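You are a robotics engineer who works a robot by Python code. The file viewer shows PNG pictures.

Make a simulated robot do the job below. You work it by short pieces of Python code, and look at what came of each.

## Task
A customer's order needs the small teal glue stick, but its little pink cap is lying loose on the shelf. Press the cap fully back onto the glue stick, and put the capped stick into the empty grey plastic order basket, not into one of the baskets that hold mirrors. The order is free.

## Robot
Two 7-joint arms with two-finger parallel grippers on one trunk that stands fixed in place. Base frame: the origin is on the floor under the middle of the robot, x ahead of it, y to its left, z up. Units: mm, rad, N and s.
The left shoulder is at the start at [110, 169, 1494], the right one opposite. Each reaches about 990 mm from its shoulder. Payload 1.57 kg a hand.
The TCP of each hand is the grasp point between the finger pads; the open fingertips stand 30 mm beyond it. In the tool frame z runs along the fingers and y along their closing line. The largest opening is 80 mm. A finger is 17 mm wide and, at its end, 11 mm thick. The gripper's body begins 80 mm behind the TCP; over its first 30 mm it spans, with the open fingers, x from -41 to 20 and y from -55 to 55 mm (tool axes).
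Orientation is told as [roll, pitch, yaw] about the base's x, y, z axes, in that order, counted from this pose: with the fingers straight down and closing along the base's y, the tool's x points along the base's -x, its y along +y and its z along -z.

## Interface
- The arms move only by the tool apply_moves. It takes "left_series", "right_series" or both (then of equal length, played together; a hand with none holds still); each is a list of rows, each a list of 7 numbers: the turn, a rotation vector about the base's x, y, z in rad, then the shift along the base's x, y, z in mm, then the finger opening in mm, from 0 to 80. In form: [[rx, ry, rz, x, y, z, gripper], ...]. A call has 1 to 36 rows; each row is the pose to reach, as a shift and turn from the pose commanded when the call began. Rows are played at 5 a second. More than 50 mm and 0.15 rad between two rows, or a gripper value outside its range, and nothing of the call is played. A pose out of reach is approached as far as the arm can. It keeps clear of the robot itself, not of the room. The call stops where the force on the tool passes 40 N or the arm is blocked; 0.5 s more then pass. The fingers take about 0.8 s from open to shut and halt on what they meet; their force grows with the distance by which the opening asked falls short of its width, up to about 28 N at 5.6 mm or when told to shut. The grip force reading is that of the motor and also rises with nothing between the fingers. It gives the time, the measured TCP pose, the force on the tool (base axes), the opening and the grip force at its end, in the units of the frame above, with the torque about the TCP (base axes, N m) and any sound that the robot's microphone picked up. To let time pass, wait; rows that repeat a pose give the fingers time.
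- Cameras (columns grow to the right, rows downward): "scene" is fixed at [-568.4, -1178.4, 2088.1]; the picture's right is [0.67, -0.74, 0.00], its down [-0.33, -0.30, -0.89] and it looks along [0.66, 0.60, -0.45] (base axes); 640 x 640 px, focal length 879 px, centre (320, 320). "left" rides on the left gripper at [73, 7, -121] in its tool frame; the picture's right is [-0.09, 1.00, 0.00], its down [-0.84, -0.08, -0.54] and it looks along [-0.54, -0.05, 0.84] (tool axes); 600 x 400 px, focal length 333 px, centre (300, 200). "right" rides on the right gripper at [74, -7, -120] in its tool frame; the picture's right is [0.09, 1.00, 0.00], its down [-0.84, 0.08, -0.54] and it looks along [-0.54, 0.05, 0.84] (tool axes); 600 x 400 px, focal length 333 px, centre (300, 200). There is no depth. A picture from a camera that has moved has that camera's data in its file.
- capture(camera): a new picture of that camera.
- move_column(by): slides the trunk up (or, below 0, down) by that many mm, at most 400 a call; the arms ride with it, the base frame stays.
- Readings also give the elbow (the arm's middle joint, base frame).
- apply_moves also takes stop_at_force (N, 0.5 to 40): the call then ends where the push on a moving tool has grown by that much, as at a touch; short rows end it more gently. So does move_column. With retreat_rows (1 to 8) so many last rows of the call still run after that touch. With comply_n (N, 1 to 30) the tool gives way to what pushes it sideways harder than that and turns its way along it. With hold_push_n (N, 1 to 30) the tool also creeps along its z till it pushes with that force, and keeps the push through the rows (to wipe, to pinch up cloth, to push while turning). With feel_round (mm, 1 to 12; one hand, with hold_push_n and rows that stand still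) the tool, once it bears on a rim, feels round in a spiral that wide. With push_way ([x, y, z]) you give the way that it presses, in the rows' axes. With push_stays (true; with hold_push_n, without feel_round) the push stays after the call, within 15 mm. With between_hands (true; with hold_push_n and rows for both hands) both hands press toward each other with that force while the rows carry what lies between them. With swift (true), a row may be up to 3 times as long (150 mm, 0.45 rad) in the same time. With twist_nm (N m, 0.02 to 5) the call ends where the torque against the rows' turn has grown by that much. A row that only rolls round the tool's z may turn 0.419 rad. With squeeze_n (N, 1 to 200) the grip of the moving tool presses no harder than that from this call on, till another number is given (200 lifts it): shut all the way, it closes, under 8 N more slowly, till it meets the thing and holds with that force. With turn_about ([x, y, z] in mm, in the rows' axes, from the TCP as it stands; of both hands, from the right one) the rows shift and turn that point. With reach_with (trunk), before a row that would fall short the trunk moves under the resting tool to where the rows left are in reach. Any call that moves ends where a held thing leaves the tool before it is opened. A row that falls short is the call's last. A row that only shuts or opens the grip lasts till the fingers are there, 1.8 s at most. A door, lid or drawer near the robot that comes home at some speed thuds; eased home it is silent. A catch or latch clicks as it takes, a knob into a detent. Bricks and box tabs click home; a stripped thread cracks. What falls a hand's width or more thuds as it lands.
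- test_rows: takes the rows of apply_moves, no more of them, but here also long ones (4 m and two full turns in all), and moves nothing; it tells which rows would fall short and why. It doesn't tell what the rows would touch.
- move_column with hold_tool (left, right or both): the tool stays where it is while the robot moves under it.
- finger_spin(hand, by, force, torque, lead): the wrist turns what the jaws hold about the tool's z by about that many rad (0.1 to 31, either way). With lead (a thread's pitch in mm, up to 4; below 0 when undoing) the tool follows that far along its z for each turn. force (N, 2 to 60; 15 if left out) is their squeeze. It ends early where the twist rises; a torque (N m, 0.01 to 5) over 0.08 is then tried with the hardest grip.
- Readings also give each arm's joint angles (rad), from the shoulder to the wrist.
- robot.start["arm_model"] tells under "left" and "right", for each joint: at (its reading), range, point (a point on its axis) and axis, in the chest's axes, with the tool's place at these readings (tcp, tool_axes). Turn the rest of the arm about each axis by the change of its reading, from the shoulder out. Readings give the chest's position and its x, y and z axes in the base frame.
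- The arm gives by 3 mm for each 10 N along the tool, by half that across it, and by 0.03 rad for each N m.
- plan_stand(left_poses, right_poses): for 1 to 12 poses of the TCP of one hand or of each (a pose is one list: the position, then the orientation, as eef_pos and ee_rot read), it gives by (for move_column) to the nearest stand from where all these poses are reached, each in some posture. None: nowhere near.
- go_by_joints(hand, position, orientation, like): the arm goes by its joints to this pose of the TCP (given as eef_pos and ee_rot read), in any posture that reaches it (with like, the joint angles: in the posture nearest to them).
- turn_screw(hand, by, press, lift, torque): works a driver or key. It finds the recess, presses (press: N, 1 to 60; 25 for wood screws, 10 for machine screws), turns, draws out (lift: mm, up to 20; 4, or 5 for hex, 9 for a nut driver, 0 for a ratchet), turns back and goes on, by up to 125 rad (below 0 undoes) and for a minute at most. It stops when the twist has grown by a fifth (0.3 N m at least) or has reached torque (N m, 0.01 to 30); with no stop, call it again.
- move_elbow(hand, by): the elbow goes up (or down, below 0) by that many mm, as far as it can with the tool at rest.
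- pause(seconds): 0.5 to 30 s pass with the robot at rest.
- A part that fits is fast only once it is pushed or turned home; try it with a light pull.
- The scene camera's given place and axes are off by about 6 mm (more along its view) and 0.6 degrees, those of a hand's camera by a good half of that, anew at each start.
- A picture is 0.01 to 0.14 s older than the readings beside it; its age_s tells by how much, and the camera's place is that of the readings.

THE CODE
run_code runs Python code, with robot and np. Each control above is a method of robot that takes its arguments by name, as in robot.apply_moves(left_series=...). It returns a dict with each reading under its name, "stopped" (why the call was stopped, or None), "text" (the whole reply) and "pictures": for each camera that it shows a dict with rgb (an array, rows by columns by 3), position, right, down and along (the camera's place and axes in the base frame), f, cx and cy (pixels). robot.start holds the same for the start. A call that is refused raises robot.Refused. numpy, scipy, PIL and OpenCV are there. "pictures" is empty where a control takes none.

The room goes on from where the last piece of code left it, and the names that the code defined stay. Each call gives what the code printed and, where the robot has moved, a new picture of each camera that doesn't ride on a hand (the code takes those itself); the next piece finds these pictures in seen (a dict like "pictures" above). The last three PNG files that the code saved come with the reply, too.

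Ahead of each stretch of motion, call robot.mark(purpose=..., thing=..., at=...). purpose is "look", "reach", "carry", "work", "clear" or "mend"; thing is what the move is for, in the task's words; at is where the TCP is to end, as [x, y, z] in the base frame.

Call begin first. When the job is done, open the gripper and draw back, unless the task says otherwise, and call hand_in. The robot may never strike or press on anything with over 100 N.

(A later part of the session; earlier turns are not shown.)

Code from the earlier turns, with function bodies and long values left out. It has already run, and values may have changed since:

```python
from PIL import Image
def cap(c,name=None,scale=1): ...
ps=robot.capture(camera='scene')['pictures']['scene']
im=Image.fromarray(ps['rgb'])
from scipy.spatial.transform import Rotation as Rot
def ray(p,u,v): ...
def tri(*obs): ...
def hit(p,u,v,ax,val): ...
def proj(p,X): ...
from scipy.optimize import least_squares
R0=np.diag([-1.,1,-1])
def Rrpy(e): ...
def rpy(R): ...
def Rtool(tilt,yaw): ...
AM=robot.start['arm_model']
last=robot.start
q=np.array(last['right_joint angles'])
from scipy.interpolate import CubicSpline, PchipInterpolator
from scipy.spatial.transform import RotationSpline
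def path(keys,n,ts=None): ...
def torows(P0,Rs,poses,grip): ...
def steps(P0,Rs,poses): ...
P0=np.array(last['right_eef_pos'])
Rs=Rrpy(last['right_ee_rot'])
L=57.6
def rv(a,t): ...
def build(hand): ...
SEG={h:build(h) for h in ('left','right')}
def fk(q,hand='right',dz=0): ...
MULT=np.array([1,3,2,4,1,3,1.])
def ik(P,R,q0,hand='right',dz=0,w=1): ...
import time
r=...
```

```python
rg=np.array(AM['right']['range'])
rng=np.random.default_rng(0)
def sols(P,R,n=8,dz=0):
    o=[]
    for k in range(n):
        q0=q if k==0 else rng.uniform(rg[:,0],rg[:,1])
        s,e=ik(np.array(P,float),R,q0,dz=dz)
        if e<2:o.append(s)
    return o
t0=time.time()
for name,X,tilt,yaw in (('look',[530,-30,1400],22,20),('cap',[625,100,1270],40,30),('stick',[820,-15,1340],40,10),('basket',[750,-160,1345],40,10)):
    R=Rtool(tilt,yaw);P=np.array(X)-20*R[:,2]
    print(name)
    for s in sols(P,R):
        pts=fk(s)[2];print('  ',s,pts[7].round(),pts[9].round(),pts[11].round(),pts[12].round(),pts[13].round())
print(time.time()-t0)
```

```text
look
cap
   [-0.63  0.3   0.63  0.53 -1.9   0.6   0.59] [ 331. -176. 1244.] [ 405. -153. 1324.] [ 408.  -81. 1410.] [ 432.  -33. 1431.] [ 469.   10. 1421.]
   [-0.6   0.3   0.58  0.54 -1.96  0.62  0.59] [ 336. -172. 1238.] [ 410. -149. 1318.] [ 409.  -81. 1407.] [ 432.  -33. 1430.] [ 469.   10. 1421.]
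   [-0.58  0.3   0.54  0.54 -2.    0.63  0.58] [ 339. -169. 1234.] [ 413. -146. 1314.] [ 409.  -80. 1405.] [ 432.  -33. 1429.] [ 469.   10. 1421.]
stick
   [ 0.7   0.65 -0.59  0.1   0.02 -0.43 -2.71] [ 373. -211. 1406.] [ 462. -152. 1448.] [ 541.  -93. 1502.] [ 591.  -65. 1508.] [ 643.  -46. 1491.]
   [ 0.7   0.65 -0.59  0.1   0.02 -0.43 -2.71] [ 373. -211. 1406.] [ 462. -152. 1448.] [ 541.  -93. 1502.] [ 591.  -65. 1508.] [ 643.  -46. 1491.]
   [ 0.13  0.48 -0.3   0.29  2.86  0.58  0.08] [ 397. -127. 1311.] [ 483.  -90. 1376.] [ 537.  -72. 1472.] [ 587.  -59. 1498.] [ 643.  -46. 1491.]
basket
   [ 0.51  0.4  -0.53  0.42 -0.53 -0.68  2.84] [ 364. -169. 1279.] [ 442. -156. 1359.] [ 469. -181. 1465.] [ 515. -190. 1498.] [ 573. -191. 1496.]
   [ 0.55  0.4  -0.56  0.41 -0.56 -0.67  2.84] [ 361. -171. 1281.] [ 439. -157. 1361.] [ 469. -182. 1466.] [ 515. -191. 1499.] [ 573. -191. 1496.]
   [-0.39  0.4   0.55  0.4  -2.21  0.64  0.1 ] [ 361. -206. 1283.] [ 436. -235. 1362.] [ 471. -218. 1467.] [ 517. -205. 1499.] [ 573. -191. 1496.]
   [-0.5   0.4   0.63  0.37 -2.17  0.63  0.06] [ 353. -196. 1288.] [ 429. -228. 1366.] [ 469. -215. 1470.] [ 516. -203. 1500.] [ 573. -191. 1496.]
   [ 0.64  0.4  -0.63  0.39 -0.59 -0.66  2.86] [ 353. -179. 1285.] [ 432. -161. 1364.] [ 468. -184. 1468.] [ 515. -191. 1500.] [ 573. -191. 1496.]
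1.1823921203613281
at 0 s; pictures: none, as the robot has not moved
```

```python
mid=rg.mean(1);half=(rg[:,1]-rg[:,0])/2
def ikc(P,R,q0,dz=0):
    q0=np.clip(q0,rg[:,0]+1e-3,rg[:,1]-1e-3)
    def f(q):
        p,r,_=fk(q,'right',dz)
        mg=(half-np.abs(q-mid))*MULT
        return np.r_[p-P,200*(r-R).ravel(),3*np.exp(-mg/0.2)]
    s=least_squares(f,q0,bounds=(rg[:,0],rg[:,1]),max_nfev=80,xtol=1e-6,ftol=1e-6)
    return s.x,np.linalg.norm(s.fun[:12]),((half-np.abs(s.x-mid))*MULT).min()
seeds={'A+':[0.5,.35,-.5,.45,-.6,-.5,2.5],'A-':[0.,.4,.3,.4,.6,-.5,-2.5],'B-':[-.5,.3,.5,.5,-2,.5,.5],'B+':[0.3,.4,-.3,.4,2.4,.5,-.3],'A--':[0.,.6,.6,.5,2.2,-.5,-1.5]}
for name,X,yaws in (('cap',[625,100,1270],(15,30,45,60)),('stick',[820,-15,1340],(-15,0,15,30)),('basket',[750,-160,1345],(-15,0,15,30))):
  for tilt in (30,40):
    for yaw in yaws:
      for dz in (0,):
        R=Rtool(tilt,yaw);P=np.array(X)-20*R[:,2]
        for k,sd in seeds.items():
            s,e,mg=ikc(P,R,np.array(sd),dz)
            if e<1: print(name,tilt,yaw,dz,k,s,round(mg,2),fk(s,dz=dz)[2][9].round(),fk(s,dz=dz)[2][11].round())
```

```text
0.58  2.02  0.55 -0.41] 0.28 [ 267.   84. 1267.] [ 321.   52. 1361.]
cap 30 15 0 A-- [-0.66  0.26  0.55  0.6   0.8  -0.65 -2.27] 0.09 [ 390. -117. 1289.] [ 367.  -41. 1368.]
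cap 30 30 0 A+ [-0.46  0.26 -0.5   0.6  -0.93 -0.6   2.42] 0.17 [ 290.   56. 1281.] [ 341.    2. 1365.]
cap 30 30 0 A- [-0.45  0.26  0.48  0.6   1.   -0.58 -2.5 ] 0.19 [ 401. -163. 1277.] [ 391.  -93. 1364.]
cap 30 30 0 B- [-0.44  0.26  0.48  0.6  -2.15  0.58  0.64] 0.19 [ 401. -163. 1277.] [ 391.  -93. 1364.]
cap 30 30 0 B+ [-0.46  0.26 -0.5   0.6   2.21  0.6  -0.72] 0.17 [ 290.   56. 1281.] [ 341.    2. 1365.]
cap 30 30 0 A-- [-0.45  0.26  0.48  0.6   1.   -0.58 -2.5 ] 0.19 [ 401. -164. 1277.] [ 391.  -93. 1364.]
cap 30 45 0 A+ [-0.21  0.25 -0.58  0.59 -0.73 -0.67  2.23] 0.03 [ 325.   17. 1290.] [ 374.  -48. 1368.]
cap 30 45 0 A- [-0.34  0.26  0.46  0.56  1.25 -0.52 -2.83] 0.17 [ 409. -198. 1271.] [ 423. -136. 1362.]
cap 30 45 0 B- [-0.32  0.26  0.41  0.56 -1.95  0.54  0.29] 0.34 [ 412. -192. 1264.] [ 423. -135. 1359.]
cap 30 45 0 B+ [-0.21  0.25 -0.58  0.59  2.41  0.67 -0.92] 0.03 [ 325.   17. 1291.] [ 374.  -48. 1368.]
cap 30 45 0 A-- [-0.34  0.26  0.46  0.56  1.25 -0.52 -2.83] 0.17 [ 409. -198. 1271.] [ 423. -136. 1362.]
cap 30 60 0 B- [-0.27  0.28  0.37  0.49 -1.74  0.53 -0.09] 0.44 [ 428. -206. 1259.] [ 464. -165. 1357.]
cap 40 15 0 A+ [-0.48  0.31 -0.5   0.53 -1.24 -0.61  2.77] 0.21 [ 291.   84. 1306.] [ 343.   57. 1402.]
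cap 40 15 0 A- [-0.78  0.3   0.61  0.54  0.97 -0.68 -2.35] 0.0 [ 399. -103. 1321.] [ 386.  -33. 1408.]
cap 40 15 0 B- [-0.78  0.3   0.61  0.54 -2.18  0.68  0.8 ] 0.0 [ 399. -103. 1321.] [ 386.  -33. 1408.]
cap 40 15 0 B+ [-0.48  0.31 -0.49  0.53  1.9   0.61 -0.37] 0.21 [ 292.   84. 1306.] [ 343.   57. 1402.]
cap 40 15 0 A-- [-0.78  0.3   0.61  0.54  0.97 -0.68 -2.35] 0.0 [ 399. -103. 1321.] [ 386.  -33. 1408.]
cap 40 30 0 A+ [-0.34  0.3  -0.55  0.55 -1.08 -0.65  2.49] 0.09 [ 311.   55. 1315.] [ 361.   11. 1405.]
cap 40 30 0 A- [-0.57  0.3   0.53  0.55  1.13 -0.64 -2.57] 0.13 [ 414. -145. 1312.] [ 410.  -80. 1404.]
cap 40 30 0 B- [-0.57  0.3   0.53  0.55 -2.01  0.64  0.57] 0.13 [ 414. -145. 1312.] [ 410.  -80. 1404.]
cap 40 30 0 B+ [-0.34  0.3  -0.55  0.55  2.06  0.65 -0.65] 0.09 [ 311.   55. 1315.] [ 361.   11. 1405.]
cap 40 30 0 A-- [-0.57  0.3   0.53  0.55  1.13 -0.64 -2.57] 0.13 [ 414. -145. 1312.] [ 410.  -80. 1404.]
cap 40 45 0 A- [-0.46  0.31  0.48  0.51  1.29 -0.6  -2.87] 0.13 [ 426. -172. 1304.] [ 439. -118. 1401.]
cap 40 45 0 B- [-0.45  0.31  0.48  0.51 -1.86  0.6   0.27] 0.23 [ 426. -172. 1303.] [ 439. -118. 1401.]
cap 40 45 0 A-- [-0.46  0.31  0.48  0.51  1.29 -0.6  -2.87] 0.13 [ 426. -172. 1304.] [ 439. -118. 1401.]
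cap 40 60 0 B- [-0.43  0.33  0.46  0.45 -1.71  0.6  -0.09] 0.24 [ 440. -184. 1300.] [ 474. -145. 1399.]
stick 30 -15 0 A- [-0.84  0.45  0.3   0.27 -0.36 -0.51 -2.75] 0.25 [ 450.   10. 1348.] [ 514.   37. 1436.]
stick 30 -15 0 B+ [-0.09  0.45 -0.31  0.28  2.27  0.53  0.45] 0.45 [ 455.   -4. 1346.] [ 515.   31. 1435.]
stick 30 -15 0 A-- [-0.84  0.45  0.3   0.27 -0.36 -0.51 -2.75] 0.25 [ 450.   10. 1348.] [ 514.   37. 1436.]
stick 30 0 0 A- [-0.71  0.41  0.35  0.34  0.08 -0.54 -2.93] 0.07 [ 459.  -55. 1331.] [ 510.  -31. 1428.]
stick 30 0 0 B+ [ 0.08  0.42 -0.39  0.32  2.45  0.52  0.15] 0.41 [ 453.  -43. 1334.] [ 509.  -26. 1430.]
stick 30 0 0 A-- [-0.71  0.41  0.35  0.34  0.08 -0.54 -2.93] 0.07 [ 459.  -55. 1331.] [ 510.  -31. 1428.]
stick 30 15 0 B- [-0.67  0.41  0.45  0.33 -2.61  0.51  0.  ] 0.25 [ 463. -112. 1335.] [ 519.  -96. 1430.]
stick 30 15 0 B+ [ 0.36  0.41 -0.49  0.31  2.71  0.51 -0.07] 0.15 [ 457.  -99. 1337.] [ 517.  -91. 1431.]
stick 30 30 0 A+ [ 0.34  0.42 -0.34  0.32  0.08 -0.53  2.88] 0.12 [ 482. -153. 1335.] [ 542. -152. 1430.]
stick 30 30 0 B- [-0.44  0.42  0.36  0.31 -2.38  0.52 -0.25] 0.47 [ 481. -157. 1337.] [ 542. -153. 1431.]
stick 40 -15 0 A- [ 0.02  0.53 -0.32  0.2  -0.63 -0.57 -2.57] 0.33 [ 475.  -31. 1403.] [ 537.   14. 1484.]
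stick 40 -15 0 B+ [-0.06  0.52 -0.27  0.22  2.51  0.57  0.53] 0.32 [ 476.  -24. 1397.] [ 537.   17. 1482.]
stick 40 -15 0 A-- [ 0.02  0.53 -0.32  0.2  -0.63 -0.57 -2.57] 0.33 [ 475.  -31. 1403.] [ 537.   14. 1484.]
stick 40 0 0 A- [ 0.35  0.53 -0.47  0.21 -0.44 -0.54 -2.74] 0.26 [ 471.  -89. 1401.] [ 534.  -46. 1484.]
stick 40 0 0 B+ [ 0.18  0.5  -0.38  0.25  2.66  0.56  0.29] 0.2 [ 475.  -70. 1387.] [ 533.  -39. 1477.]
stick 40 0 0 A-- [ 0.35  0.53 -0.47  0.21 -0.44 -0.54 -2.75] 0.26 [ 471.  -89. 1401.] [ 534.  -46. 1484.]
stick 40 15 0 B- [-0.72  0.49  0.41  0.26 -2.82  0.56 -0.14] 0.04 [ 473.  -80. 1384.] [ 537.  -79. 1476.]
stick 40 30 0 A+ [-0.68  0.53  0.43  0.21  0.52 -0.55  2.68] 0.32 [ 481. -111. 1400.] [ 556. -126. 1483.]
stick 40 30 0 B- [-0.55  0.5   0.36  0.24 -2.59  0.57 -0.38] 0.27 [ 489. -123. 1390.] [ 557. -131. 1479.]
basket 30 -15 0 A- [-0.52  0.34  0.53  0.47  0.43 -0.65 -2.63] 0.09 [ 431. -173. 1325.] [ 453. -126. 1425.]
basket 30 -15 0 B- [-0.54  0.34  0.55  0.47 -2.68  0.65  0.52] 0.1 [ 429. -174. 1327.] [ 452. -127. 1426.]
basket 30 -15 0 B+ [ 0.05  0.36 -0.43  0.46  2.09  0.58 -0.13] 0.31 [ 422.  -46. 1322.] [ 456.  -70. 1426.]
basket 30 -15 0 A-- [-0.52  0.34  0.53  0.47  0.43 -0.65 -2.63] 0.09 [ 431. -173. 1325.] [ 453. -126. 1425.]
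basket 30 0 0 A+ [ 0.22  0.34 -0.49  0.49 -0.82 -0.61  2.76] 0.22 [ 422.  -87. 1325.] [ 448. -127. 1426.]
basket 30 0 0 A- [-0.27  0.34  0.49  0.49  0.79 -0.61 -2.73] 0.2 [ 425. -237. 1325.] [ 449. -195. 1426.]
basket 30 0 0 B- [-0.27  0.34  0.49  0.49 -2.36  0.62  0.41] 0.2 [ 426. -237. 1325.] [ 449. -195. 1426.]
basket 30 0 0 B+ [ 0.21  0.34 -0.48  0.49  2.33  0.61 -0.38] 0.21 [ 423.  -87. 1324.] [ 448. -127. 1426.]
basket 30 0 0 A-- [-0.27  0.34  0.49  0.49  0.79 -0.61 -2.73] 0.2 [ 425. -237. 1325.] [ 449. -195. 1426.]
basket 30 15 0 A+ [ 0.46  0.34 -0.53  0.47 -0.48 -0.65  2.64] 0.1 [ 430. -148. 1325.] [ 453. -194. 1425.]
basket 30 15 0 A- [-0.11  0.35  0.45  0.46  1.05 -0.58 -2.97] 0.03 [ 424. -281. 1323.] [ 457. -253. 1426.]
basket 30 15 0 B- [-0.1   0.35  0.43  0.46 -2.11  0.58  0.16] 0.3 [ 426. -280. 1322.] [ 457. -253. 1426.]
basket 30 15 0 B+ [ 0.47  0.34 -0.55  0.47  2.64  0.64 -0.51] 0.11 [ 428. -147. 1327.] [ 452. -194. 1426.]
basket 30 15 0 A-- [-0.11  0.35  0.45  0.46  1.05 -0.58 -2.97] 0.03 [ 424. -281. 1323.] [ 457. -253. 1426.]
basket 30 30 0 A+ [ 0.74  0.36 -0.52  0.41  0.02 -0.65  2.65] 0.1 [ 438. -234. 1324.] [ 472. -271. 1424.]
basket 30 30 0 B- [-0.03  0.38  0.4   0.4  -1.91  0.57 -0.17] 0.32 [ 433. -306. 1324.] [ 477. -302. 1427.]
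basket 40 -15 0 A- [-0.7   0.4   0.57  0.39  0.36 -0.67 -2.82] 0.02 [ 440. -140. 1362.] [ 472. -115. 1466.]
basket 40 -15 0 B- [-0.72  0.4   0.59  0.38 -2.77  0.67  0.32] 0.03 [ 438. -140. 1362.] [ 471. -115. 1467.]
basket 40 -15 0 B+ [ 0.27  0.41 -0.51  0.39  2.14  0.64  0.01] 0.11 [ 438.  -78. 1361.] [ 474.  -87. 1467.]
basket 40 -15 0 A-- [-0.7   0.4   0.57  0.39  0.36 -0.67 -2.82] 0.02 [ 440. -140. 1362.] [ 472. -115. 1466.]
basket 40 0 0 A+ [ 0.4   0.4  -0.53  0.42 -0.78 -0.66  2.92] 0.05 [ 438. -117. 1360.] [ 467. -140. 1466.]
basket 40 0 0 A- [-0.46  0.4   0.54  0.42  0.74 -0.66 -2.9 ] 0.05 [ 439. -206. 1360.] [ 468. -182. 1466.]
basket 40 0 0 B- [-0.47  0.4   0.55  0.41 -2.39  0.66  0.24] 0.05 [ 438. -206. 1361.] [ 467. -182. 1466.]
basket 40 0 0 B+ [ 0.41  0.4  -0.55  0.41  2.36  0.66 -0.22] 0.06 [ 437. -118. 1360.] [ 467. -140. 1466.]
basket 40 0 0 A-- [-0.46  0.4   0.54  0.42  0.74 -0.66 -2.9 ] 0.05 [ 439. -206. 1360.] [ 468. -182. 1466.]
basket 40 15 0 A+ [ 0.64  0.4  -0.57  0.39 -0.42 -0.67  2.82] 0.02 [ 440. -181. 1361.] [ 472. -205. 1466.]
basket 40 15 0 B- [-0.31  0.41  0.51  0.4  -2.16  0.64  0.03] 0.11 [ 440. -248. 1361.] [ 475. -236. 1467.]
basket 40 15 0 B+ [ 0.65  0.4  -0.58  0.39  2.72  0.67 -0.32] 0.03 [ 439. -181. 1362.] [ 471. -205. 1466.]
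basket 40 30 0 A+ [ 0.88  0.44 -0.54  0.32  0.12 -0.64  2.8 ] 0.12 [ 444. -262. 1371.] [ 491. -275. 1472.]
basket 40 30 0 B- [-0.24  0.44  0.48  0.34 -2.03  0.65 -0.29] 0.1 [ 448. -271. 1367.] [ 492. -280. 1470.]
at 0 s; pictures: none, as the robot has not moved
```

```python
for z in (1380,1410,1440): print('tape',hit(ps,1208/2.5,752/2.5,2,z))
OBS={'shelf':([535,-1000,1170],[1100,1000,1258]),'basket':([590,-290,1250],[985,-25,1340]),'tape':([590,-480,1250],[790,-300,1440]),'books':([590,-900,1250],[900,-470,1340]),'card':([590,-1000,1250],[700,-690,1580]),
'upper':([535,-1000,1632],[1100,1000,1800]),'tags':([530,-1000,1578],[545,1000,1660]),'sign':([505,110,1010],[545,460,1455]),'post':([530,235,0],[580,380,2000])}
def toolpts(P,R,g=80):
    o=[]
    for s in (1,-1):
        for z in (24,0,-30,-60): o.append(([0,s*(g/2+6),z],10))
        for x in (-28,8): o.append(([x,s*42,-95],17))
    o+=[([-28,0,-95],17),([74,-7,-125],28),([40,-7,-130],25),([0,0,-140],40)]
    return [(P+R@np.array(a,float),r) for a,r in o]
def clear(qq,g=80,dz=0):
    P,R,pts=fk(qq,dz=dz)
    S=toolpts(P,R,g)+[(p,50) for p in pts[5:]]
    o={}
    for k,(lo,hi) in OBS.items():
        o[k]=min(np.linalg.norm(np.maximum(0,np.maximum(lo-p,p-hi)))-r for p,r in S)
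    k=min(o,key=o.get);return k,round(o[k])
def jpath(qa,qb,show=False):
    Pa=fk(qa)[0];Pb=fk(qb)[0];worst=('',999);dev=0;low=0
    for u in np.linspace(0,1,21)[1:]:
        qq=qa+(qb-qa)*u;P,R,_=fk(qq);c=clear(qq)
        if c[1]<worst[1]:worst=c+(round(u,2),)
        t=np.clip((P-Pa)@(Pb-Pa)/((Pb-Pa)@(Pb-Pa)),0,1);dev=max(dev,np.linalg.norm(P-Pa-t*(Pb-Pa)));low=min(low,P[2]-min(Pa[2],Pb[2]))
        if show: print(round(u,2),P.round(),R[:,2],c)
    return worst,round(dev),round(low)
print(clear(q))
for P,tilt,yaw in (([560,40,1370],15,25),([580,20,1390],15,20),([520,30,1370],15,40),([480,40,1370],15,50),([550,60,1350],15,30)):
    for k in ('A-','B-'):
        s,e,mg=ikc(np.array(P,float),Rtool(tilt,yaw),np.array(seeds[k]))
        print(P,tilt,yaw,k,s,round(e,1),round(mg,2),clear(s),jpath(q,s))
s,e,mg=ikc(np.array([560,40,1370.]),Rtool(15,25),np.array(seeds['A-']));jpath(q,s,True)
```

```text
tape [ 734.09 -412.72 1380.  ]
tape [ 678.91 -445.16 1410.  ]
tape [ 623.73 -477.6  1440.  ]
('shelf', 16)
[560, 40, 1370] 15 25 A- [-0.27  0.35  0.63  0.65  1.38 -0.53 -2.23] 43.5 0.0 ('sign', 23) (('tape', -17, np.float64(0.3)), 283, 0)
[560, 40, 1370] 15 25 B- [-0.27  0.35  0.63  0.65 -1.77  0.53  0.91] 43.5 0.0 ('sign', 23) (('tags', -17, np.float64(0.3)), 578, 0)
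[580, 20, 1390] 15 20 A- [-0.27  0.37  0.63  0.65  1.33 -0.56 -2.2 ] 30.9 0.0 ('tags', 42) (('tape', -17, np.float64(0.3)), 272, 0)
[580, 20, 1390] 15 20 B- [-0.27  0.37  0.63  0.65 -1.81  0.56  0.94] 30.9 0.0 ('tags', 42) (('tags', -18, np.float64(0.3)), 581, 0)
[520, 30, 1370] 15 40 A- [ 0.07  0.34  0.4   0.65  1.53 -0.51 -2.52] 44.2 0.0 ('sign', 22) (('tape', -15, np.float64(0.35)), 279, 0)
[520, 30, 1370] 15 40 B- [ 0.07  0.34  0.4   0.65 -1.61  0.51  0.62] 44.2 0.0 ('sign', 22) (('tags', -17, np.float64(0.3)), 568, 0)
[480, 40, 1370] 15 50 A- [ 0.17  0.32  0.26  0.65  1.6  -0.53 -2.64] 43.8 0.0 ('sign', 26) (('tape', -17, np.float64(0.3)), 272, 0)
[480, 40, 1370] 15 50 B- [ 0.17  0.32  0.26  0.65 -1.55  0.53  0.5 ] 43.8 0.0 ('sign', 26) (('tags', -20, np.float64(0.3)), 560, 0)
[550, 60, 1350] 15 30 A- [-0.26  0.32  0.63  0.65  1.36 -0.48 -2.28] 46.7 0.0 ('sign', 5) (('tape', -17, np.float64(0.3)), 291, 0)
[550, 60, 1350] 15 30 B- [-0.26  0.32  0.63  0.65 -1.78  0.48  0.86] 46.6 0.0 ('sign', 5) (('tags', -17, np.float64(0.4)), 562, 0)
0.05 [ 530. -556. 1217.] [ 0.15  0.01 -0.99] ('shelf', -10)
0.1 [ 569. -552. 1247.] [ 0.29  0.02 -0.96] ('shelf', -10)
0.15 [ 602. -546. 1277.] [ 0.42  0.03 -0.91] ('shelf', -10)
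0.2 [ 629. -539. 1307.] [ 0.53  0.04 -0.84] ('books', -10)
0.25 [ 651. -530. 1336.] [ 0.63  0.04 -0.77] ('tape', -13)
0.3 [ 669. -520. 1363.] [ 0.71  0.04 -0.7 ] ('tape', -17)
0.35 [ 682. -506. 1388.] [ 0.78  0.04 -0.63] ('tape', -15)
0.4 [ 692. -489. 1412.] [ 0.83  0.04 -0.55] ('tape', -17)
0.45 [ 699. -468. 1433.] [ 0.87  0.04 -0.48] ('tape', -13)
0.5 [ 703. -442. 1451.] [ 0.91  0.05 -0.42] ('tape', -10)
0.55 [ 706. -410. 1467.] [ 0.93  0.06 -0.36] ('tape', -10)
0.6 [ 705. -373. 1480.] [ 0.95  0.08 -0.31] ('tape', -10)
0.65 [ 703. -330. 1489.] [ 0.96  0.11 -0.27] ('tape', -10)
0.7 [ 698. -282. 1493.] [ 0.96  0.14 -0.24] ('tape', -2)
0.75 [ 690. -230. 1492.] [ 0.96  0.19 -0.22] ('tags', 2)
0.8 [ 679. -174. 1485.] [ 0.95  0.24 -0.21] ('tags', 10)
0.85 [ 664. -116. 1471.] [ 0.93  0.29 -0.22] ('tags', 5)
0.9 [ 644.  -58. 1450.] [ 0.91  0.34 -0.24] ('tags', 4)
0.95 [ 620.   -2. 1421.] [ 0.88  0.39 -0.28] ('tags', 23)
1.0 [ 591.   48. 1385.] [ 0.84  0.43 -0.34] ('sign', 23)
at 0 s; pictures: none, as the robot has not moved
```

```python
def fkv(Q,dz=0):
    m=AM['right'];N=len(Q);R=np.tile(np.eye(3),(N,1,1));t=np.zeros((N,3));pts=[]
    for i,p,a in SEG['right']:
        pts.append(R@p+t);th=Q[:,i]-m['at'][i]
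        K=np.array([[0,-a[2],a[1]],[a[2],0,-a[0]],[-a[1],a[0],0]])
        Ri=np.eye(3)+np.sin(th)[:,None,None]*K+(1-np.cos(th))[:,None,None]*(K@K)
        t=t+np.einsum('nij,nj->ni',R,p-Ri@p);R=R@Ri
    C=np.array(last['chest axes']).T;c=np.array(last['chest position'])+[0,0,dz]
    return (R@np.array(m['tcp'])+t)@C.T+c, C@R@np.array(m['tool_axes']).T, np.stack(pts,1)@C.T+c
TP=toolpts(np.zeros(3),np.eye(3),60);TPp=np.array([a for a,_ in TP]);TPr=np.array([r for _,r in TP])
OBS['chest']=([-200,-120,1380],[190,240,1900]);OBS['column']=([-150,-130,0],[140,130,1400])
LO=np.array([v[0] for v in OBS.values()]);HI=np.array([v[1] for v in OBS.values()])
def dists(Q):
    P,R,pts=fkv(Q);S=np.concatenate([P[:,None]+np.einsum('nij,kj->nki',R,TPp),pts[:,6:]],1);r=np.r_[TPr,[50]*9]
    d=np.maximum(LO-S[:,:,None],S[:,:,None]-HI)
    return (np.linalg.norm(np.maximum(d,0),axis=3)+np.minimum(d.max(3),0)).min(2)-r,P,R
def trajopt(qa,qb,via,N=24):
    ks=np.array([qa,*via,qb]);Q0=np.array([np.interp(np.linspace(0,1,N+1),np.linspace(0,1,len(ks)),ks[:,j]) for j in range(7)]).T
    need=np.minimum(50,16+8*np.arange(N+1))[:,None]
    def f(x):
        Q=np.vstack([qa,x.reshape(-1,7),qb]);d,P,R=dists(Q)
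        mg=(half-np.abs(Q-mid))*MULT
        return np.r_[(np.diff(Q,axis=0)*MULT).ravel()*60,(np.diff(Q,2,axis=0)*MULT).ravel()*200,np.diff(P,axis=0).ravel()*.4,np.diff(P,2,axis=0).ravel()*.8,np.diff(R,axis=0).ravel()*30,np.maximum(0,need-d).ravel()*.5,(4*np.exp(-mg/.12)).ravel()]
    s=least_squares(f,np.clip(Q0[1:-1],rg[:,0]+1e-3,rg[:,1]-1e-3).ravel(),bounds=(np.tile(rg[:,0],N-1),np.tile(rg[:,1],N-1)),max_nfev=50)
    return np.vstack([qa,s.x.reshape(-1,7),qb]),s.cost
for P,tilt,yaw in (([600,50,1370],25,25),([610,40,1400],22,20),([580,60,1340],30,35),([600,40,1420],25,25),([600,70,1330],30,30),([630,40,1420],20,20)):
    s,e,mg=ikc(np.array(P,float),Rtool(tilt,yaw),np.array(seeds['A-']));print(P,tilt,yaw,s,round(e,1),round(mg,2),clear(s))
s,e,mg=ikc(np.array([600,50,1370.]),Rtool(27,28),np.array(seeds['A-']))
t0=time.time()
Q,c=trajopt(q,s,[[1.5,.4,0,.35,1.2,-.55,-1.3]]);print(c,time.time()-t0)
d,P,R=dists(Q)
for i in range(len(Q)): print(Q[i],P[i].round(),R[i][:,2],R[i][:,0],d[i].min().round())
print(robot.test_rows(right_series=torows(P0,Rs,list(zip(P[1:],R[1:])),60))['text'])
```

```text
[600, 50, 1370] 25 25 [-0.33  0.35  0.52  0.62  1.23 -0.61 -2.34] 0.1 0.09 ('sign', 22)
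[610, 40, 1400] 22 20 [-0.38  0.36  0.54  0.62  1.16 -0.63 -2.32] 0.1 0.11 ('sign', 33)
[580, 60, 1340] 30 35 [-0.26  0.33  0.5   0.62  1.39 -0.59 -2.46] 0.1 0.12 ('sign', 5)
[600, 40, 1420] 25 25 [-0.37  0.4   0.54  0.59  1.31 -0.64 -2.4 ] 0.1 0.12 ('tags', 11)
[600, 70, 1330] 30 30 [-0.37  0.32  0.51  0.6   1.21 -0.61 -2.45] 0.1 0.17 ('sign', 6)
[630, 40, 1420] 20 20 [-0.43  0.37  0.53  0.59  1.04 -0.63 -2.44] 0.1 0.16 ('tags', 18)
5837.616962467704 7.788673639297485
[ 1.66  0.58 -0.56  0.11  0.16 -0.69 -0.48] [ 486. -560. 1189.] [-0. -0. -1.] [-1.  0.  0.] 16.0
[ 1.76  0.57 -0.55  0.13  0.34 -0.68 -0.56] [ 488. -566. 1219.] [ 0.17  0.07 -0.98] [-0.98 -0.06 -0.18] 30.0
[ 1.84  0.57 -0.54  0.15  0.51 -0.68 -0.64] [ 486. -565. 1252.] [ 0.33  0.14 -0.93] [-0.93 -0.14 -0.34] 25.0
[ 1.89  0.56 -0.52  0.18  0.66 -0.68 -0.72] [ 484. -559. 1286.] [ 0.46  0.2  -0.87] [-0.84 -0.22 -0.5 ] 20.0
[ 1.91  0.54 -0.51  0.2   0.81 -0.68 -0.81] [ 485. -548. 1320.] [ 0.57  0.27 -0.78] [-0.71 -0.31 -0.63] 38.0
[ 1.91  0.52 -0.49  0.22  0.93 -0.68 -0.89] [ 487. -532. 1350.] [ 0.65  0.33 -0.68] [-0.55 -0.4  -0.73] 59.0
[ 1.88  0.5  -0.46  0.25  1.05 -0.68 -0.98] [ 489. -512. 1377.] [ 0.71  0.4  -0.58] [-0.37 -0.48 -0.79] 59.0
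[ 1.82  0.48 -0.44  0.27  1.16 -0.68 -1.06] [ 491. -489. 1401.] [ 0.74  0.46 -0.48] [-0.18 -0.56 -0.81] 52.0
[ 1.75  0.46 -0.41  0.3   1.25 -0.68 -1.14] [ 494. -463. 1421.] [ 0.75  0.52 -0.4 ] [ 0.01 -0.62 -0.79] 45.0
[ 1.67  0.44 -0.37  0.32  1.33 -0.68 -1.22] [ 497. -435. 1436.] [ 0.75  0.57 -0.34] [ 0.18 -0.67 -0.72] 43.0
[ 1.56  0.42 -0.34  0.35  1.4  -0.67 -1.3 ] [ 503. -405. 1448.] [ 0.73  0.62 -0.29] [ 0.34 -0.7  -0.63] 45.0
[ 1.45  0.41 -0.3   0.38  1.46 -0.67 -1.38] [ 511. -373. 1455.] [ 0.71  0.66 -0.25] [ 0.47 -0.71 -0.52] 48.0
[ 1.33  0.4  -0.26  0.4   1.5  -0.66 -1.45] [ 520. -339. 1459.] [ 0.69  0.69 -0.23] [ 0.58 -0.71 -0.4 ] 49.0
[ 1.2   0.39 -0.21  0.43  1.53 -0.65 -1.53] [ 530. -304. 1460.] [ 0.67  0.71 -0.22] [ 0.66 -0.7  -0.27] 48.0
[ 1.07  0.38 -0.17  0.45  1.54 -0.64 -1.61] [ 541. -269. 1459.] [ 0.65  0.73 -0.22] [ 0.72 -0.68 -0.13] 52.0
[ 0.94  0.38 -0.12  0.47  1.55 -0.63 -1.68] [ 552. -233. 1456.] [ 0.64  0.74 -0.22] [ 0.75 -0.66  0.  ] 49.0
[ 0.81  0.37 -0.06  0.49  1.54 -0.62 -1.76] [ 564. -197. 1452.] [ 0.63  0.74 -0.23] [ 0.77 -0.62  0.13] 47.0
[ 0.67  0.37 -0.    0.51  1.53 -0.61 -1.84] [ 575. -160. 1447.] [ 0.63  0.74 -0.24] [ 0.77 -0.58  0.26] 45.0
[ 0.53  0.36  0.06  0.53  1.5  -0.59 -1.91] [ 585. -124. 1440.] [ 0.63  0.73 -0.25] [ 0.76 -0.53  0.38] 46.0
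[ 0.39  0.36  0.12  0.54  1.47 -0.58 -1.99] [ 594.  -88. 1433.] [ 0.64  0.72 -0.28] [ 0.73 -0.46  0.5 ] 43.0
[ 0.25  0.36  0.19  0.55  1.43 -0.58 -2.07] [ 600.  -54. 1425.] [ 0.66  0.69 -0.3 ] [ 0.68 -0.38  0.62] 39.0
[ 0.11  0.36  0.26  0.57  1.39 -0.58 -2.15] [ 604.  -22. 1417.] [ 0.69  0.64 -0.34] [ 0.62 -0.27  0.74] 34.0
[-0.03  0.36  0.34  0.58  1.35 -0.58 -2.24] [ 604.    7. 1405.] [ 0.72  0.59 -0.38] [ 0.54 -0.13  0.83] 34.0
[-0.17  0.36  0.43  0.6   1.32 -0.6  -2.33] [ 603.   31. 1389.] [ 0.75  0.51 -0.42] [0.46 0.04 0.89] 39.0
[-0.32  0.35  0.52  0.61  1.28 -0.61 -2.41] [ 600.   50. 1370.] [ 0.79  0.42 -0.45] [0.4  0.21 0.89] 33.0
right hand would fall short: row 21 (row 21: joint 3, 6 at its end (1 is at the shoulder); short by 28.0 mm and 5.044 rad; another posture of the arm reaches the last pose; with reach_with the robot looks for a place from which the rows are in reach)
at 0 s; pictures: scene
```

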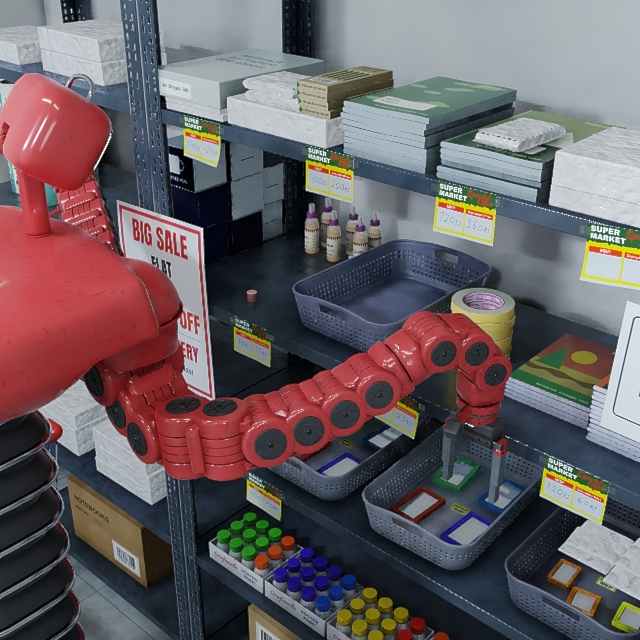

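```python
def torows(P0,Rs,poses,grip):
    g=np.broadcast_to(grip,(len(poses),));rows=[];prev=np.zeros(3)
    for (P,R),gg in zip(poses,g):
        v=Rot.from_matrix(R@Rs.T).as_rotvec();n=np.linalg.norm(v)
        if n>1e-6:
            v2=v*(1-2*np.pi/n)
            if np.linalg.norm(v2-prev)<np.linalg.norm(v-prev): v=v2
        prev=v;rows.append([*map(float,v),*map(float,np.array(P)-P0),float(gg)])
    return rows
def G(X,tilt,yaw,d=20):
    R=Rtool(tilt,yaw);return (np.array(X,float)-d*R[:,2],R)
leg=list(zip(P[1:],R[1:]))
for tilt in (30,35,40):
    more=[G([615,92,1300],tilt,33),G([625,100,1270],tilt,35),G([640,90,1340],tilt,30),G([730,40,1380],tilt,10),G([820,-15,1380],tilt,-10),G([820,-15,1330],tilt,-10),G([810,-20,1440],tilt,-10),G([750,-150,1440],tilt,-15),G([750,-150,1345],tilt,-15)]
    print(tilt,robot.test_rows(right_series=torows(P0,Rs,leg+more,60))['text'])
    qq=Q[-1]
    for p_,r_ in more:
        qq,e=ik(p_,r_,qq);print('  ',qq,round(e,1),clear(qq,30))
```

```text
30 every row is in reach
   [-0.39  0.29  0.52  0.6   1.2  -0.58 -2.5 ] 0.0 ('sign', 18)
   [-0.41  0.26  0.51  0.59  1.13 -0.54 -2.58] 0.0 ('shelf', 0)
   [-0.5   0.33  0.53  0.55  1.14 -0.61 -2.57] 0.0 ('sign', 14)
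   [-0.82  0.38  0.53  0.44  0.52 -0.63 -2.8 ] 0.0 ('tags', 31)
   [-0.83  0.48  0.32  0.27 -0.28 -0.52 -2.88] 0.0 ('basket', 28)
   [-0.82  0.43  0.34  0.3  -0.19 -0.52 -2.81] 0.0 ('basket', -10)
   [-0.8   0.54  0.27  0.26 -0.39 -0.54 -2.96] 0.0 ('tags', -28)
   [-0.65  0.46  0.43  0.41  0.03 -0.68 -2.97] 0.0 ('tags', -28)
   [-0.44  0.34  0.37  0.49  0.17 -0.68 -2.74] 0.0 ('basket', -7)
35 right hand would fall short: row 33 (row 33: joint 3, 7 at its end (1 is at the shoulder); short by 54.0 mm and 0.0 rad; another posture of the arm reaches the last pose; with reach_with the robot looks for a place from which the rows are in reach)
   [-0.45  0.32  0.52  0.57  1.23 -0.62 -2.54] 0.0 ('sign', 15)
   [-0.46  0.28  0.51  0.56  1.17 -0.58 -2.62] 0.0 ('shelf', 0)
   [-0.57  0.36  0.53  0.53  1.14 -0.65 -2.63] 0.0 ('sign', 11)
   [-0.85  0.42  0.49  0.41  0.42 -0.66 -2.9 ] 0.0 ('tags', 13)
   [-0.77  0.52  0.27  0.25 -0.33 -0.54 -2.9 ] 0.0 ('tags', 15)
   [-0.78  0.46  0.3   0.28 -0.23 -0.54 -2.85] 0.0 ('basket', -10)
   [-0.73  0.57  0.21  0.22 -0.43 -0.56 -2.95] 0.0 ('tags', -32)
   [-0.72  0.48  0.46  0.38  0.02 -0.68 -3.  ] 9.0 ('tags', -31)
   [-0.57  0.37  0.49  0.44  0.33 -0.68 -2.73] 0.0 ('basket', -7)
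40 right hand would fall short: row 29, 32, 33 (row 29: joint 6, 7 at its end (1 is at the shoulder); short by 80.0 mm and 0.297 rad; another posture of the arm reaches the last pose; with reach_with the robot looks for a place from which the rows are in reach)
   [-0.51  0.34  0.51  0.55  1.24 -0.66 -2.59] 0.0 ('sign', 11)
   [-0.52  0.31  0.5   0.54  1.18 -0.62 -2.66] 0.0 ('shelf', -1)
   [-0.65  0.38  0.54  0.49  1.13 -0.68 -2.7 ] 0.0 ('sign', 8)
   [-0.89  0.45  0.47  0.38  0.3  -0.68 -3.  ] 1.0 ('tags', -2)
   [-0.71  0.55  0.22  0.21 -0.36 -0.55 -2.9 ] 0.0 ('tags', 6)
   [-0.74  0.5   0.26  0.24 -0.27 -0.55 -2.87] 0.0 ('basket', -10)
   [-0.65  0.61  0.16  0.18 -0.44 -0.57 -2.92] 0.0 ('tags', -43)
   [-0.75  0.5   0.46  0.36 -0.02 -0.68 -3.  ] 24.3 ('tags', -29)
   [-0.69  0.41  0.54  0.39  0.31 -0.68 -2.82] 0.0 ('basket', -8)
at 0 s; pictures: scene
```

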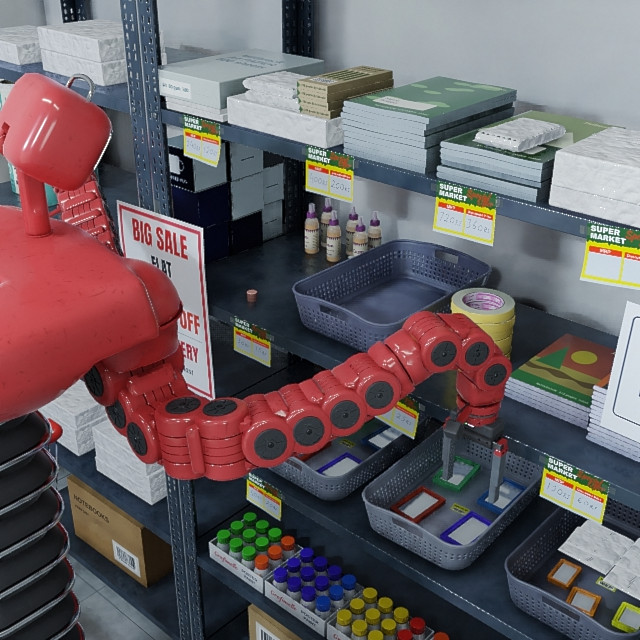

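```python
sp=CubicSpline(np.arange(len(Q)),Q)
n=30
u=np.arange(1,n+1)/n;u=0.6*u+0.4*(3*u**2-2*u**3)
Pp,Rp,_=fkv(sp(u*21))
off=P0-fk(q)[0]
poses=[(Pp[i]+off*max(0,1-i/4),Rp[i]) for i in range(n)]
print(steps(P0,Rs,poses))
cur=[P0.copy(),Rs.copy()]
def move(poses,grip,test=True,**kw):
    global last
    rows=torows(cur[0],cur[1],poses,grip)
    if test:
        t=robot.test_rows(right_series=rows)['text']
        if 'every row' not in t: print(t);raise RuntimeError('not reachable')
    r=robot.apply_moves(right_series=rows,**kw);last=r
    if r['stopped'] or 'hold_push_n' in kw or 'comply_n' in kw: cur[:]=[np.array(r['right_eef_pos']),Rrpy(r['right_ee_rot'])]
    else: cur[:]=[np.array(poses[-1][0],float),poses[-1][1]]
    print('\n'.join(l for l in r['text'].split('\n') if not l.startswith('left')))
    print('cmd',poses[-1][0],'err',np.array(r['right_eef_pos'])-poses[-1][0],np.degrees(Rot.from_matrix(Rrpy(r['right_ee_rot'])@poses[-1][1].T).as_rotvec()))
    return r
robot.mark(purpose='reach',thing='pink cap',at=[float(v) for v in poses[-1][0]])
r=move(poses,np.linspace(80,50,n))
p1=cap('right',scale=2)
```

```text
(np.float64(30.137864770768818), 0.1638579110005558)
Traceback (most recent call last):
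  File "code12", line 22, in <module>
    r=move(poses,np.linspace(80,50,n))
  File "code12", line 15, in move
    r=robot.apply_moves(right_series=rows,**kw);last=r
Refused: row 8 steps farther than a row can; nothing moved
at 0 s; pictures: scene
```

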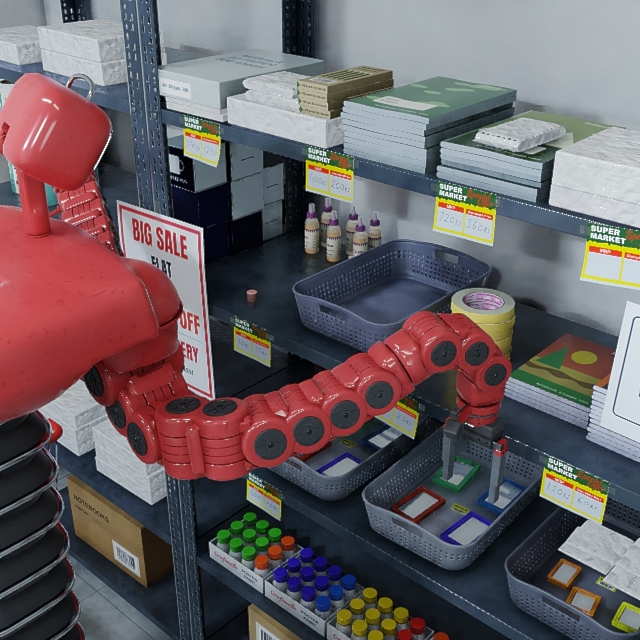

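```python
n=36
u=np.arange(1,n+1)/n;u=0.6*u+0.4*(3*u**2-2*u**3)
Pp,Rp,_=fkv(sp(u*20))
poses=[(Pp[i]+off*max(0,1-i/4),Rp[i]) for i in range(n)]
rows=np.array(torows(P0,Rs,poses,50));print(steps(P0,Rs,poses),np.linalg.norm(np.diff(rows[:,:3],axis=0),axis=1).max())
robot.mark(purpose='reach',thing='pink cap',at=[float(v) for v in poses[-1][0]])
r=move(poses,np.linspace(80,50,n))
p1=cap('right',scale=2)
```

```text
(np.float64(23.58640723700888), 0.13118014928365246) 0.13254224648907073
time_s: 8.4
right_eef_pos: [598.2, -52.3, 1426.9]
right_ee_rot: [-1.167, 0.672, 2.637]
right_contact_force: [-0.2, -0.5, 0.6]
right_ft_torque: [0.01, -0.02, 0.0]
right_finger_gap: 51.0
right_grasp_force: 0.0
right_joint angles: [0.264, 0.365, 0.192, 0.557, 1.457, -0.579, -2.044]
right_elbow: [412.9, -312.1, 1329.6]
right joints allow a turn about the tool's z of: [5.061, -0.873]
trunk travel left (down, up): [-808.0, 82.0]
chest position: [4.4, 1.1, 1409.3]
chest axes: [[1.0, 0.0, -0.0029], [0.0, 1.0, -0.0005], [0.0029, 0.0005, 1.0]]
cmd [ 600.07  -53.76 1425.43] err [-1.87  1.46  1.47] [-0.1   0.16 -0.02]
at 8 s; pictures: scene, right.png
```

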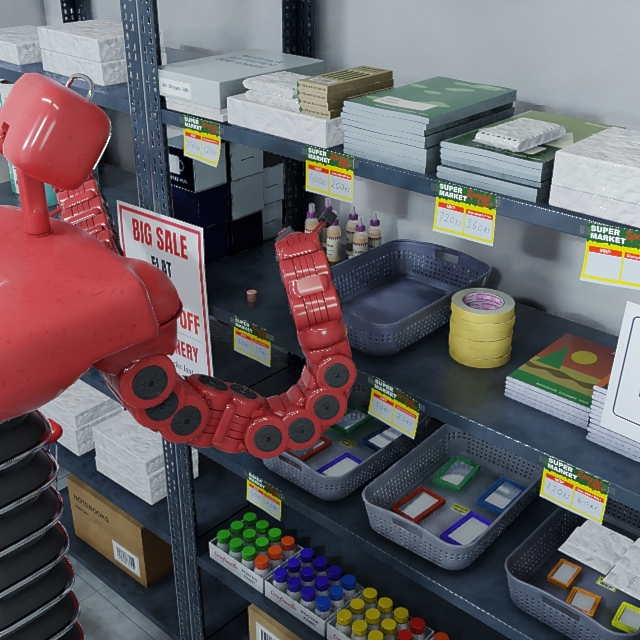

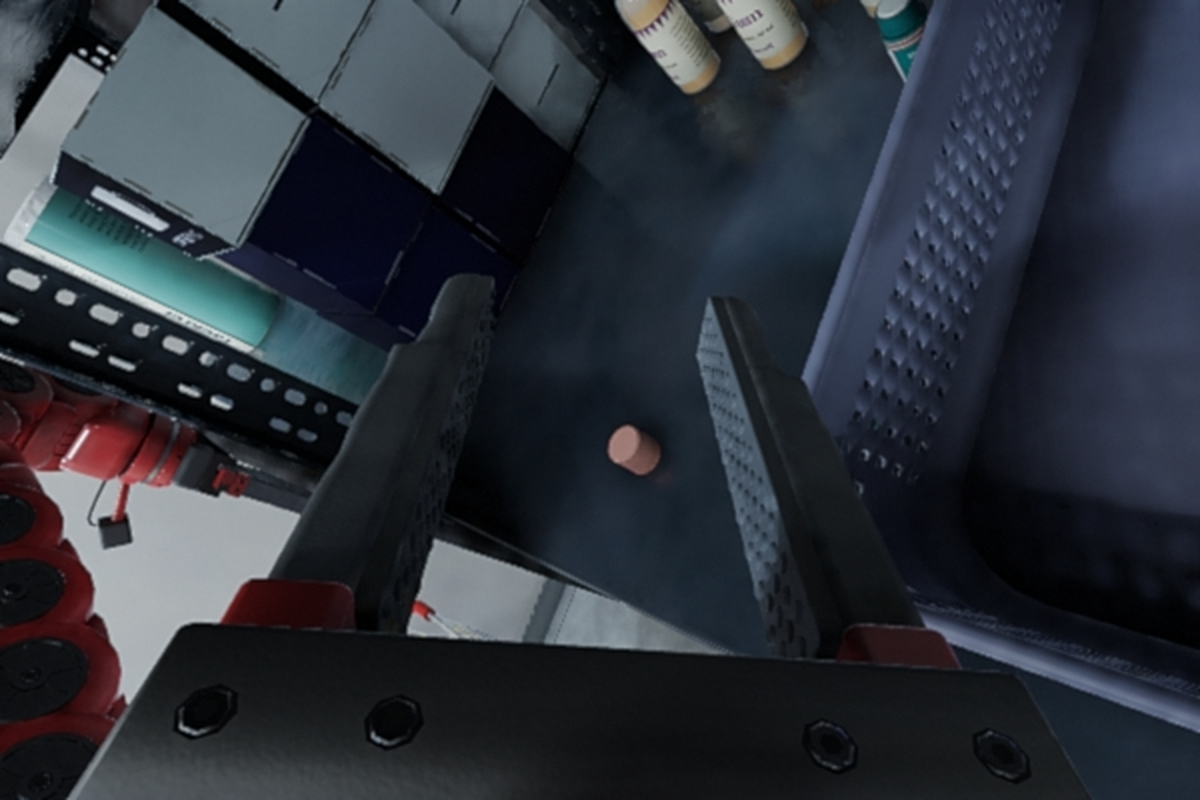

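```python
print({k:v for k,v in p1.items() if k!='rgb'})
def zoom(p,box,s,name,gam=0.7):
    Image.fromarray(p['rgb']).crop(box).resize((int((box[2]-box[0])*s),int((box[3]-box[1])*s)),Image.BICUBIC).point(lambda v:min(255,int(255*(v/255)**gam))).save(name)
print('captop',tri((ps,225+431/16,270+350/16),(p1,624/2,444/2)))
print('sticktop',tri((ps,351.5,257.5),(p1,888/2,0)))
print('bottle1',tri((ps,312,251),(p1,699/2,72/2)),tri((ps,333.5,259),(p1,781/2,46/2)))
print('box',tri((ps,488/2.5,484/2.5),(p1,240/2,248/2)))
for uv in ((600,590),(440,514),(440,535),(310,480),(310,505),(0,352),(0,362),(730,652)):
    print(uv,hit(p1,uv[0]/2,uv[1]/2,1,140),hit(p1,uv[0]/2,uv[1]/2,1,440),hit(p1,uv[0]/2,uv[1]/2,2,1255))
zoom(p1,(0,150,400,350),3.5,'a.png',0.5);zoom(p1,(400,0,500,70),10,'b.png')
```

```text
{'position': array([ 568.1, -159.1, 1515.2]), 'right': array([ 0.37, -0.65, -0.66]), 'down': array([-0.91, -0.1 , -0.41]), 'along': array([ 0.2 ,  0.75, -0.63]), 'f': 333.2, 'cx': 300.0, 'cy': 200.0, 'age_s': 0.097}
captop (array([ 620.26,   93.02, 1278.81]), [1.3, 1.3])
sticktop (array([ 836.6 ,   -2.86, 1318.6 ]), [2.5, 2.5])
bottle1 (array([ 883.74,  159.22, 1277.24]), [0.5, 0.5]) (array([ 897.52,  104.23, 1266.76]), [2.2, 2.2])
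box (array([ 652.47,  304.37, 1444.11]), [3.1, 3.1])
(600, 590) [ 542.65  140.   1205.74] [517.12 440.   895.35] [ 546.7    92.39 1255.  ]
(440, 514) [ 552.12  140.   1333.29] [ 536.08  440.   1150.84] [ 545.24  268.73 1255.  ]
(440, 535) [ 542.42  140.   1328.27] [ 516.66  440.   1140.78] [ 532.35  257.23 1255.  ]
(310, 480) [ 546.43  140.   1400.67] [ 524.7   440.   1285.79] [ 518.87  520.4  1255.  ]
(310, 505) [ 536.36  140.   1395.72] [ 504.52  440.   1275.88] [ 498.97  492.28 1255.  ]
(0, 352) [ 551.78  140.   1513.94] [ 535.4   440.   1512.67] [-2795.17 61462.05  1255.  ]
(0, 362) [ 548.73  140.   1512.57] [ 529.3   440.   1509.93] [-1349.1  29442.32  1255.  ]
(730, 652) [ 530.76  140.   1047.88] [493.3  440.   579.16] [ 547.31    7.44 1255.  ]
at 8 s; pictures: a.png, b.png
```

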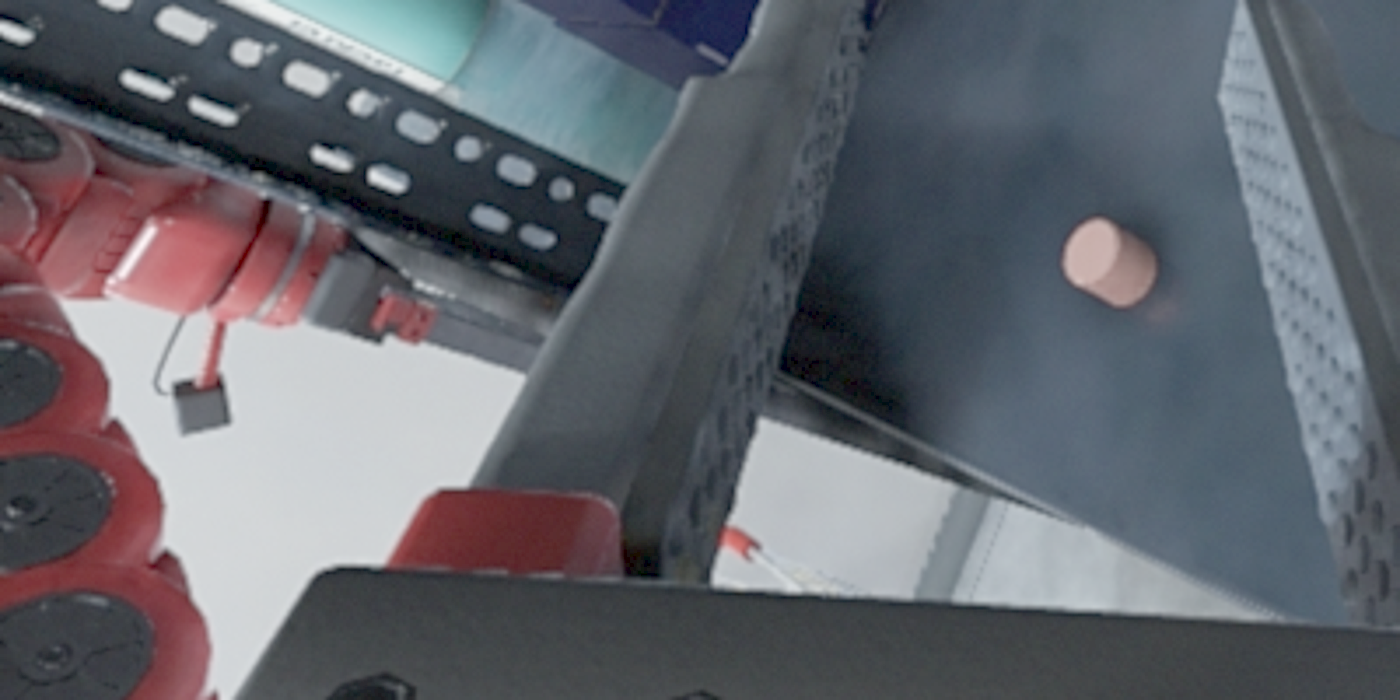

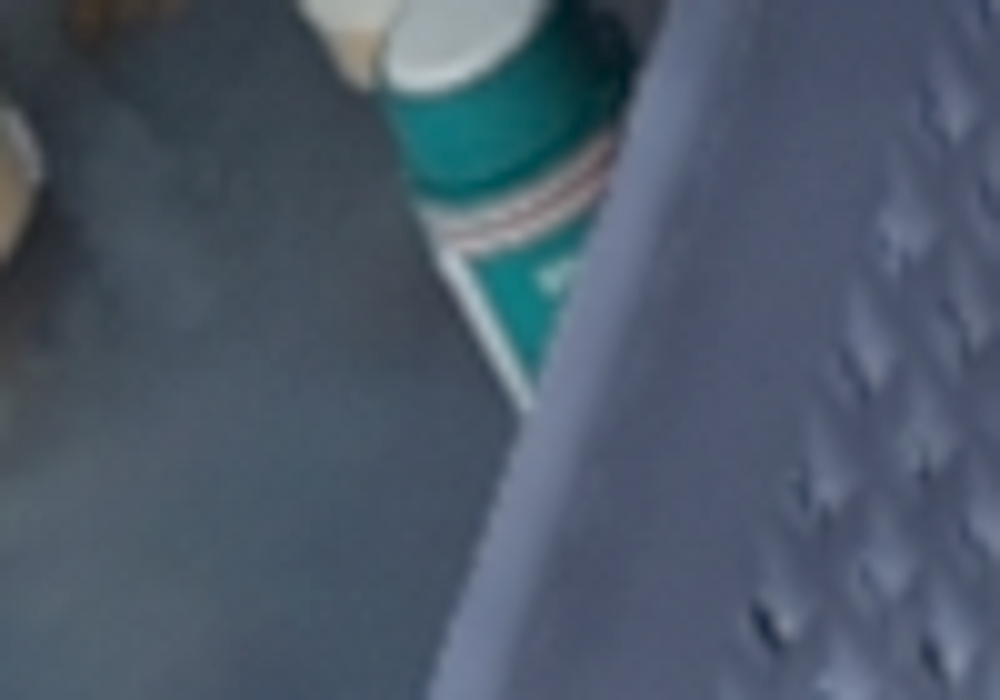

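```python
OBS['sign']=([530,140,1010],[550,460,1445]);OBS['shelf']=([542,-1000,1170],[1100,1000,1258])
LO=np.array([v[0] for v in OBS.values()]);HI=np.array([v[1] for v in OBS.values()])
def check(poses,g=50):
    qq=np.array(last['right_joint angles']);o=[]
    for p_,r_ in poses:
        qq,e=ik(np.array(p_),r_,qq);o.append((round(e),)+clear(qq,g))
    print(steps(cur[0],cur[1],poses),qq,o)
Pm,Rm,_=fkv(sp([22.]))
poses=path([tuple(cur),(Pm[0]+[0,-5,-5],Rm[0]),([598,45,1365],Rtool(26,26))],9)
check(poses)
robot.mark(purpose='reach',thing='pink cap',at=[598,45,1365])
r=move(poses,np.linspace(50,44,9))
p2=cap('right',scale=2)
```

```text
(np.float64(15.658972752205116), 0.10813645564894156) [-0.25  0.34  0.39  0.63  1.11 -0.66 -2.42] [(0, 'tags', 37), (0, 'tags', 36), (0, 'tags', 36), (0, 'basket', 34), (0, 'basket', 34), (0, 'basket', 35), (0, 'basket', 36), (0, 'basket', 37), (0, 'basket', 39)]
time_s: 10.8
right_eef_pos: [597.1, 46.5, 1366.2]
right_ee_rot: [-0.001, 1.116, -2.691]
right_contact_force: [0.2, 0.6, 0.7]
right_ft_torque: [0.04, 0.03, -0.01]
right_finger_gap: 45.2
right_grasp_force: 0.0
right_joint angles: [-0.291, 0.356, 0.531, 0.627, 1.311, -0.611, -2.325]
right_elbow: [399.9, -208.7, 1360.8]
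right joints allow a turn about the tool's z of: [5.411, -0.698]
trunk travel left (down, up): [-808.0, 82.0]
chest position: [5.0, 1.4, 1407.0]
chest axes: [[1.0, 0.0, -0.0029], [0.0, 1.0, -0.001], [0.0029, 0.001, 1.0]]
cmd [ 598.   45. 1365.] err [-0.9  1.5  1.2] [-0.    0.06 -0.13]
at 11 s; pictures: scene, right.png
```

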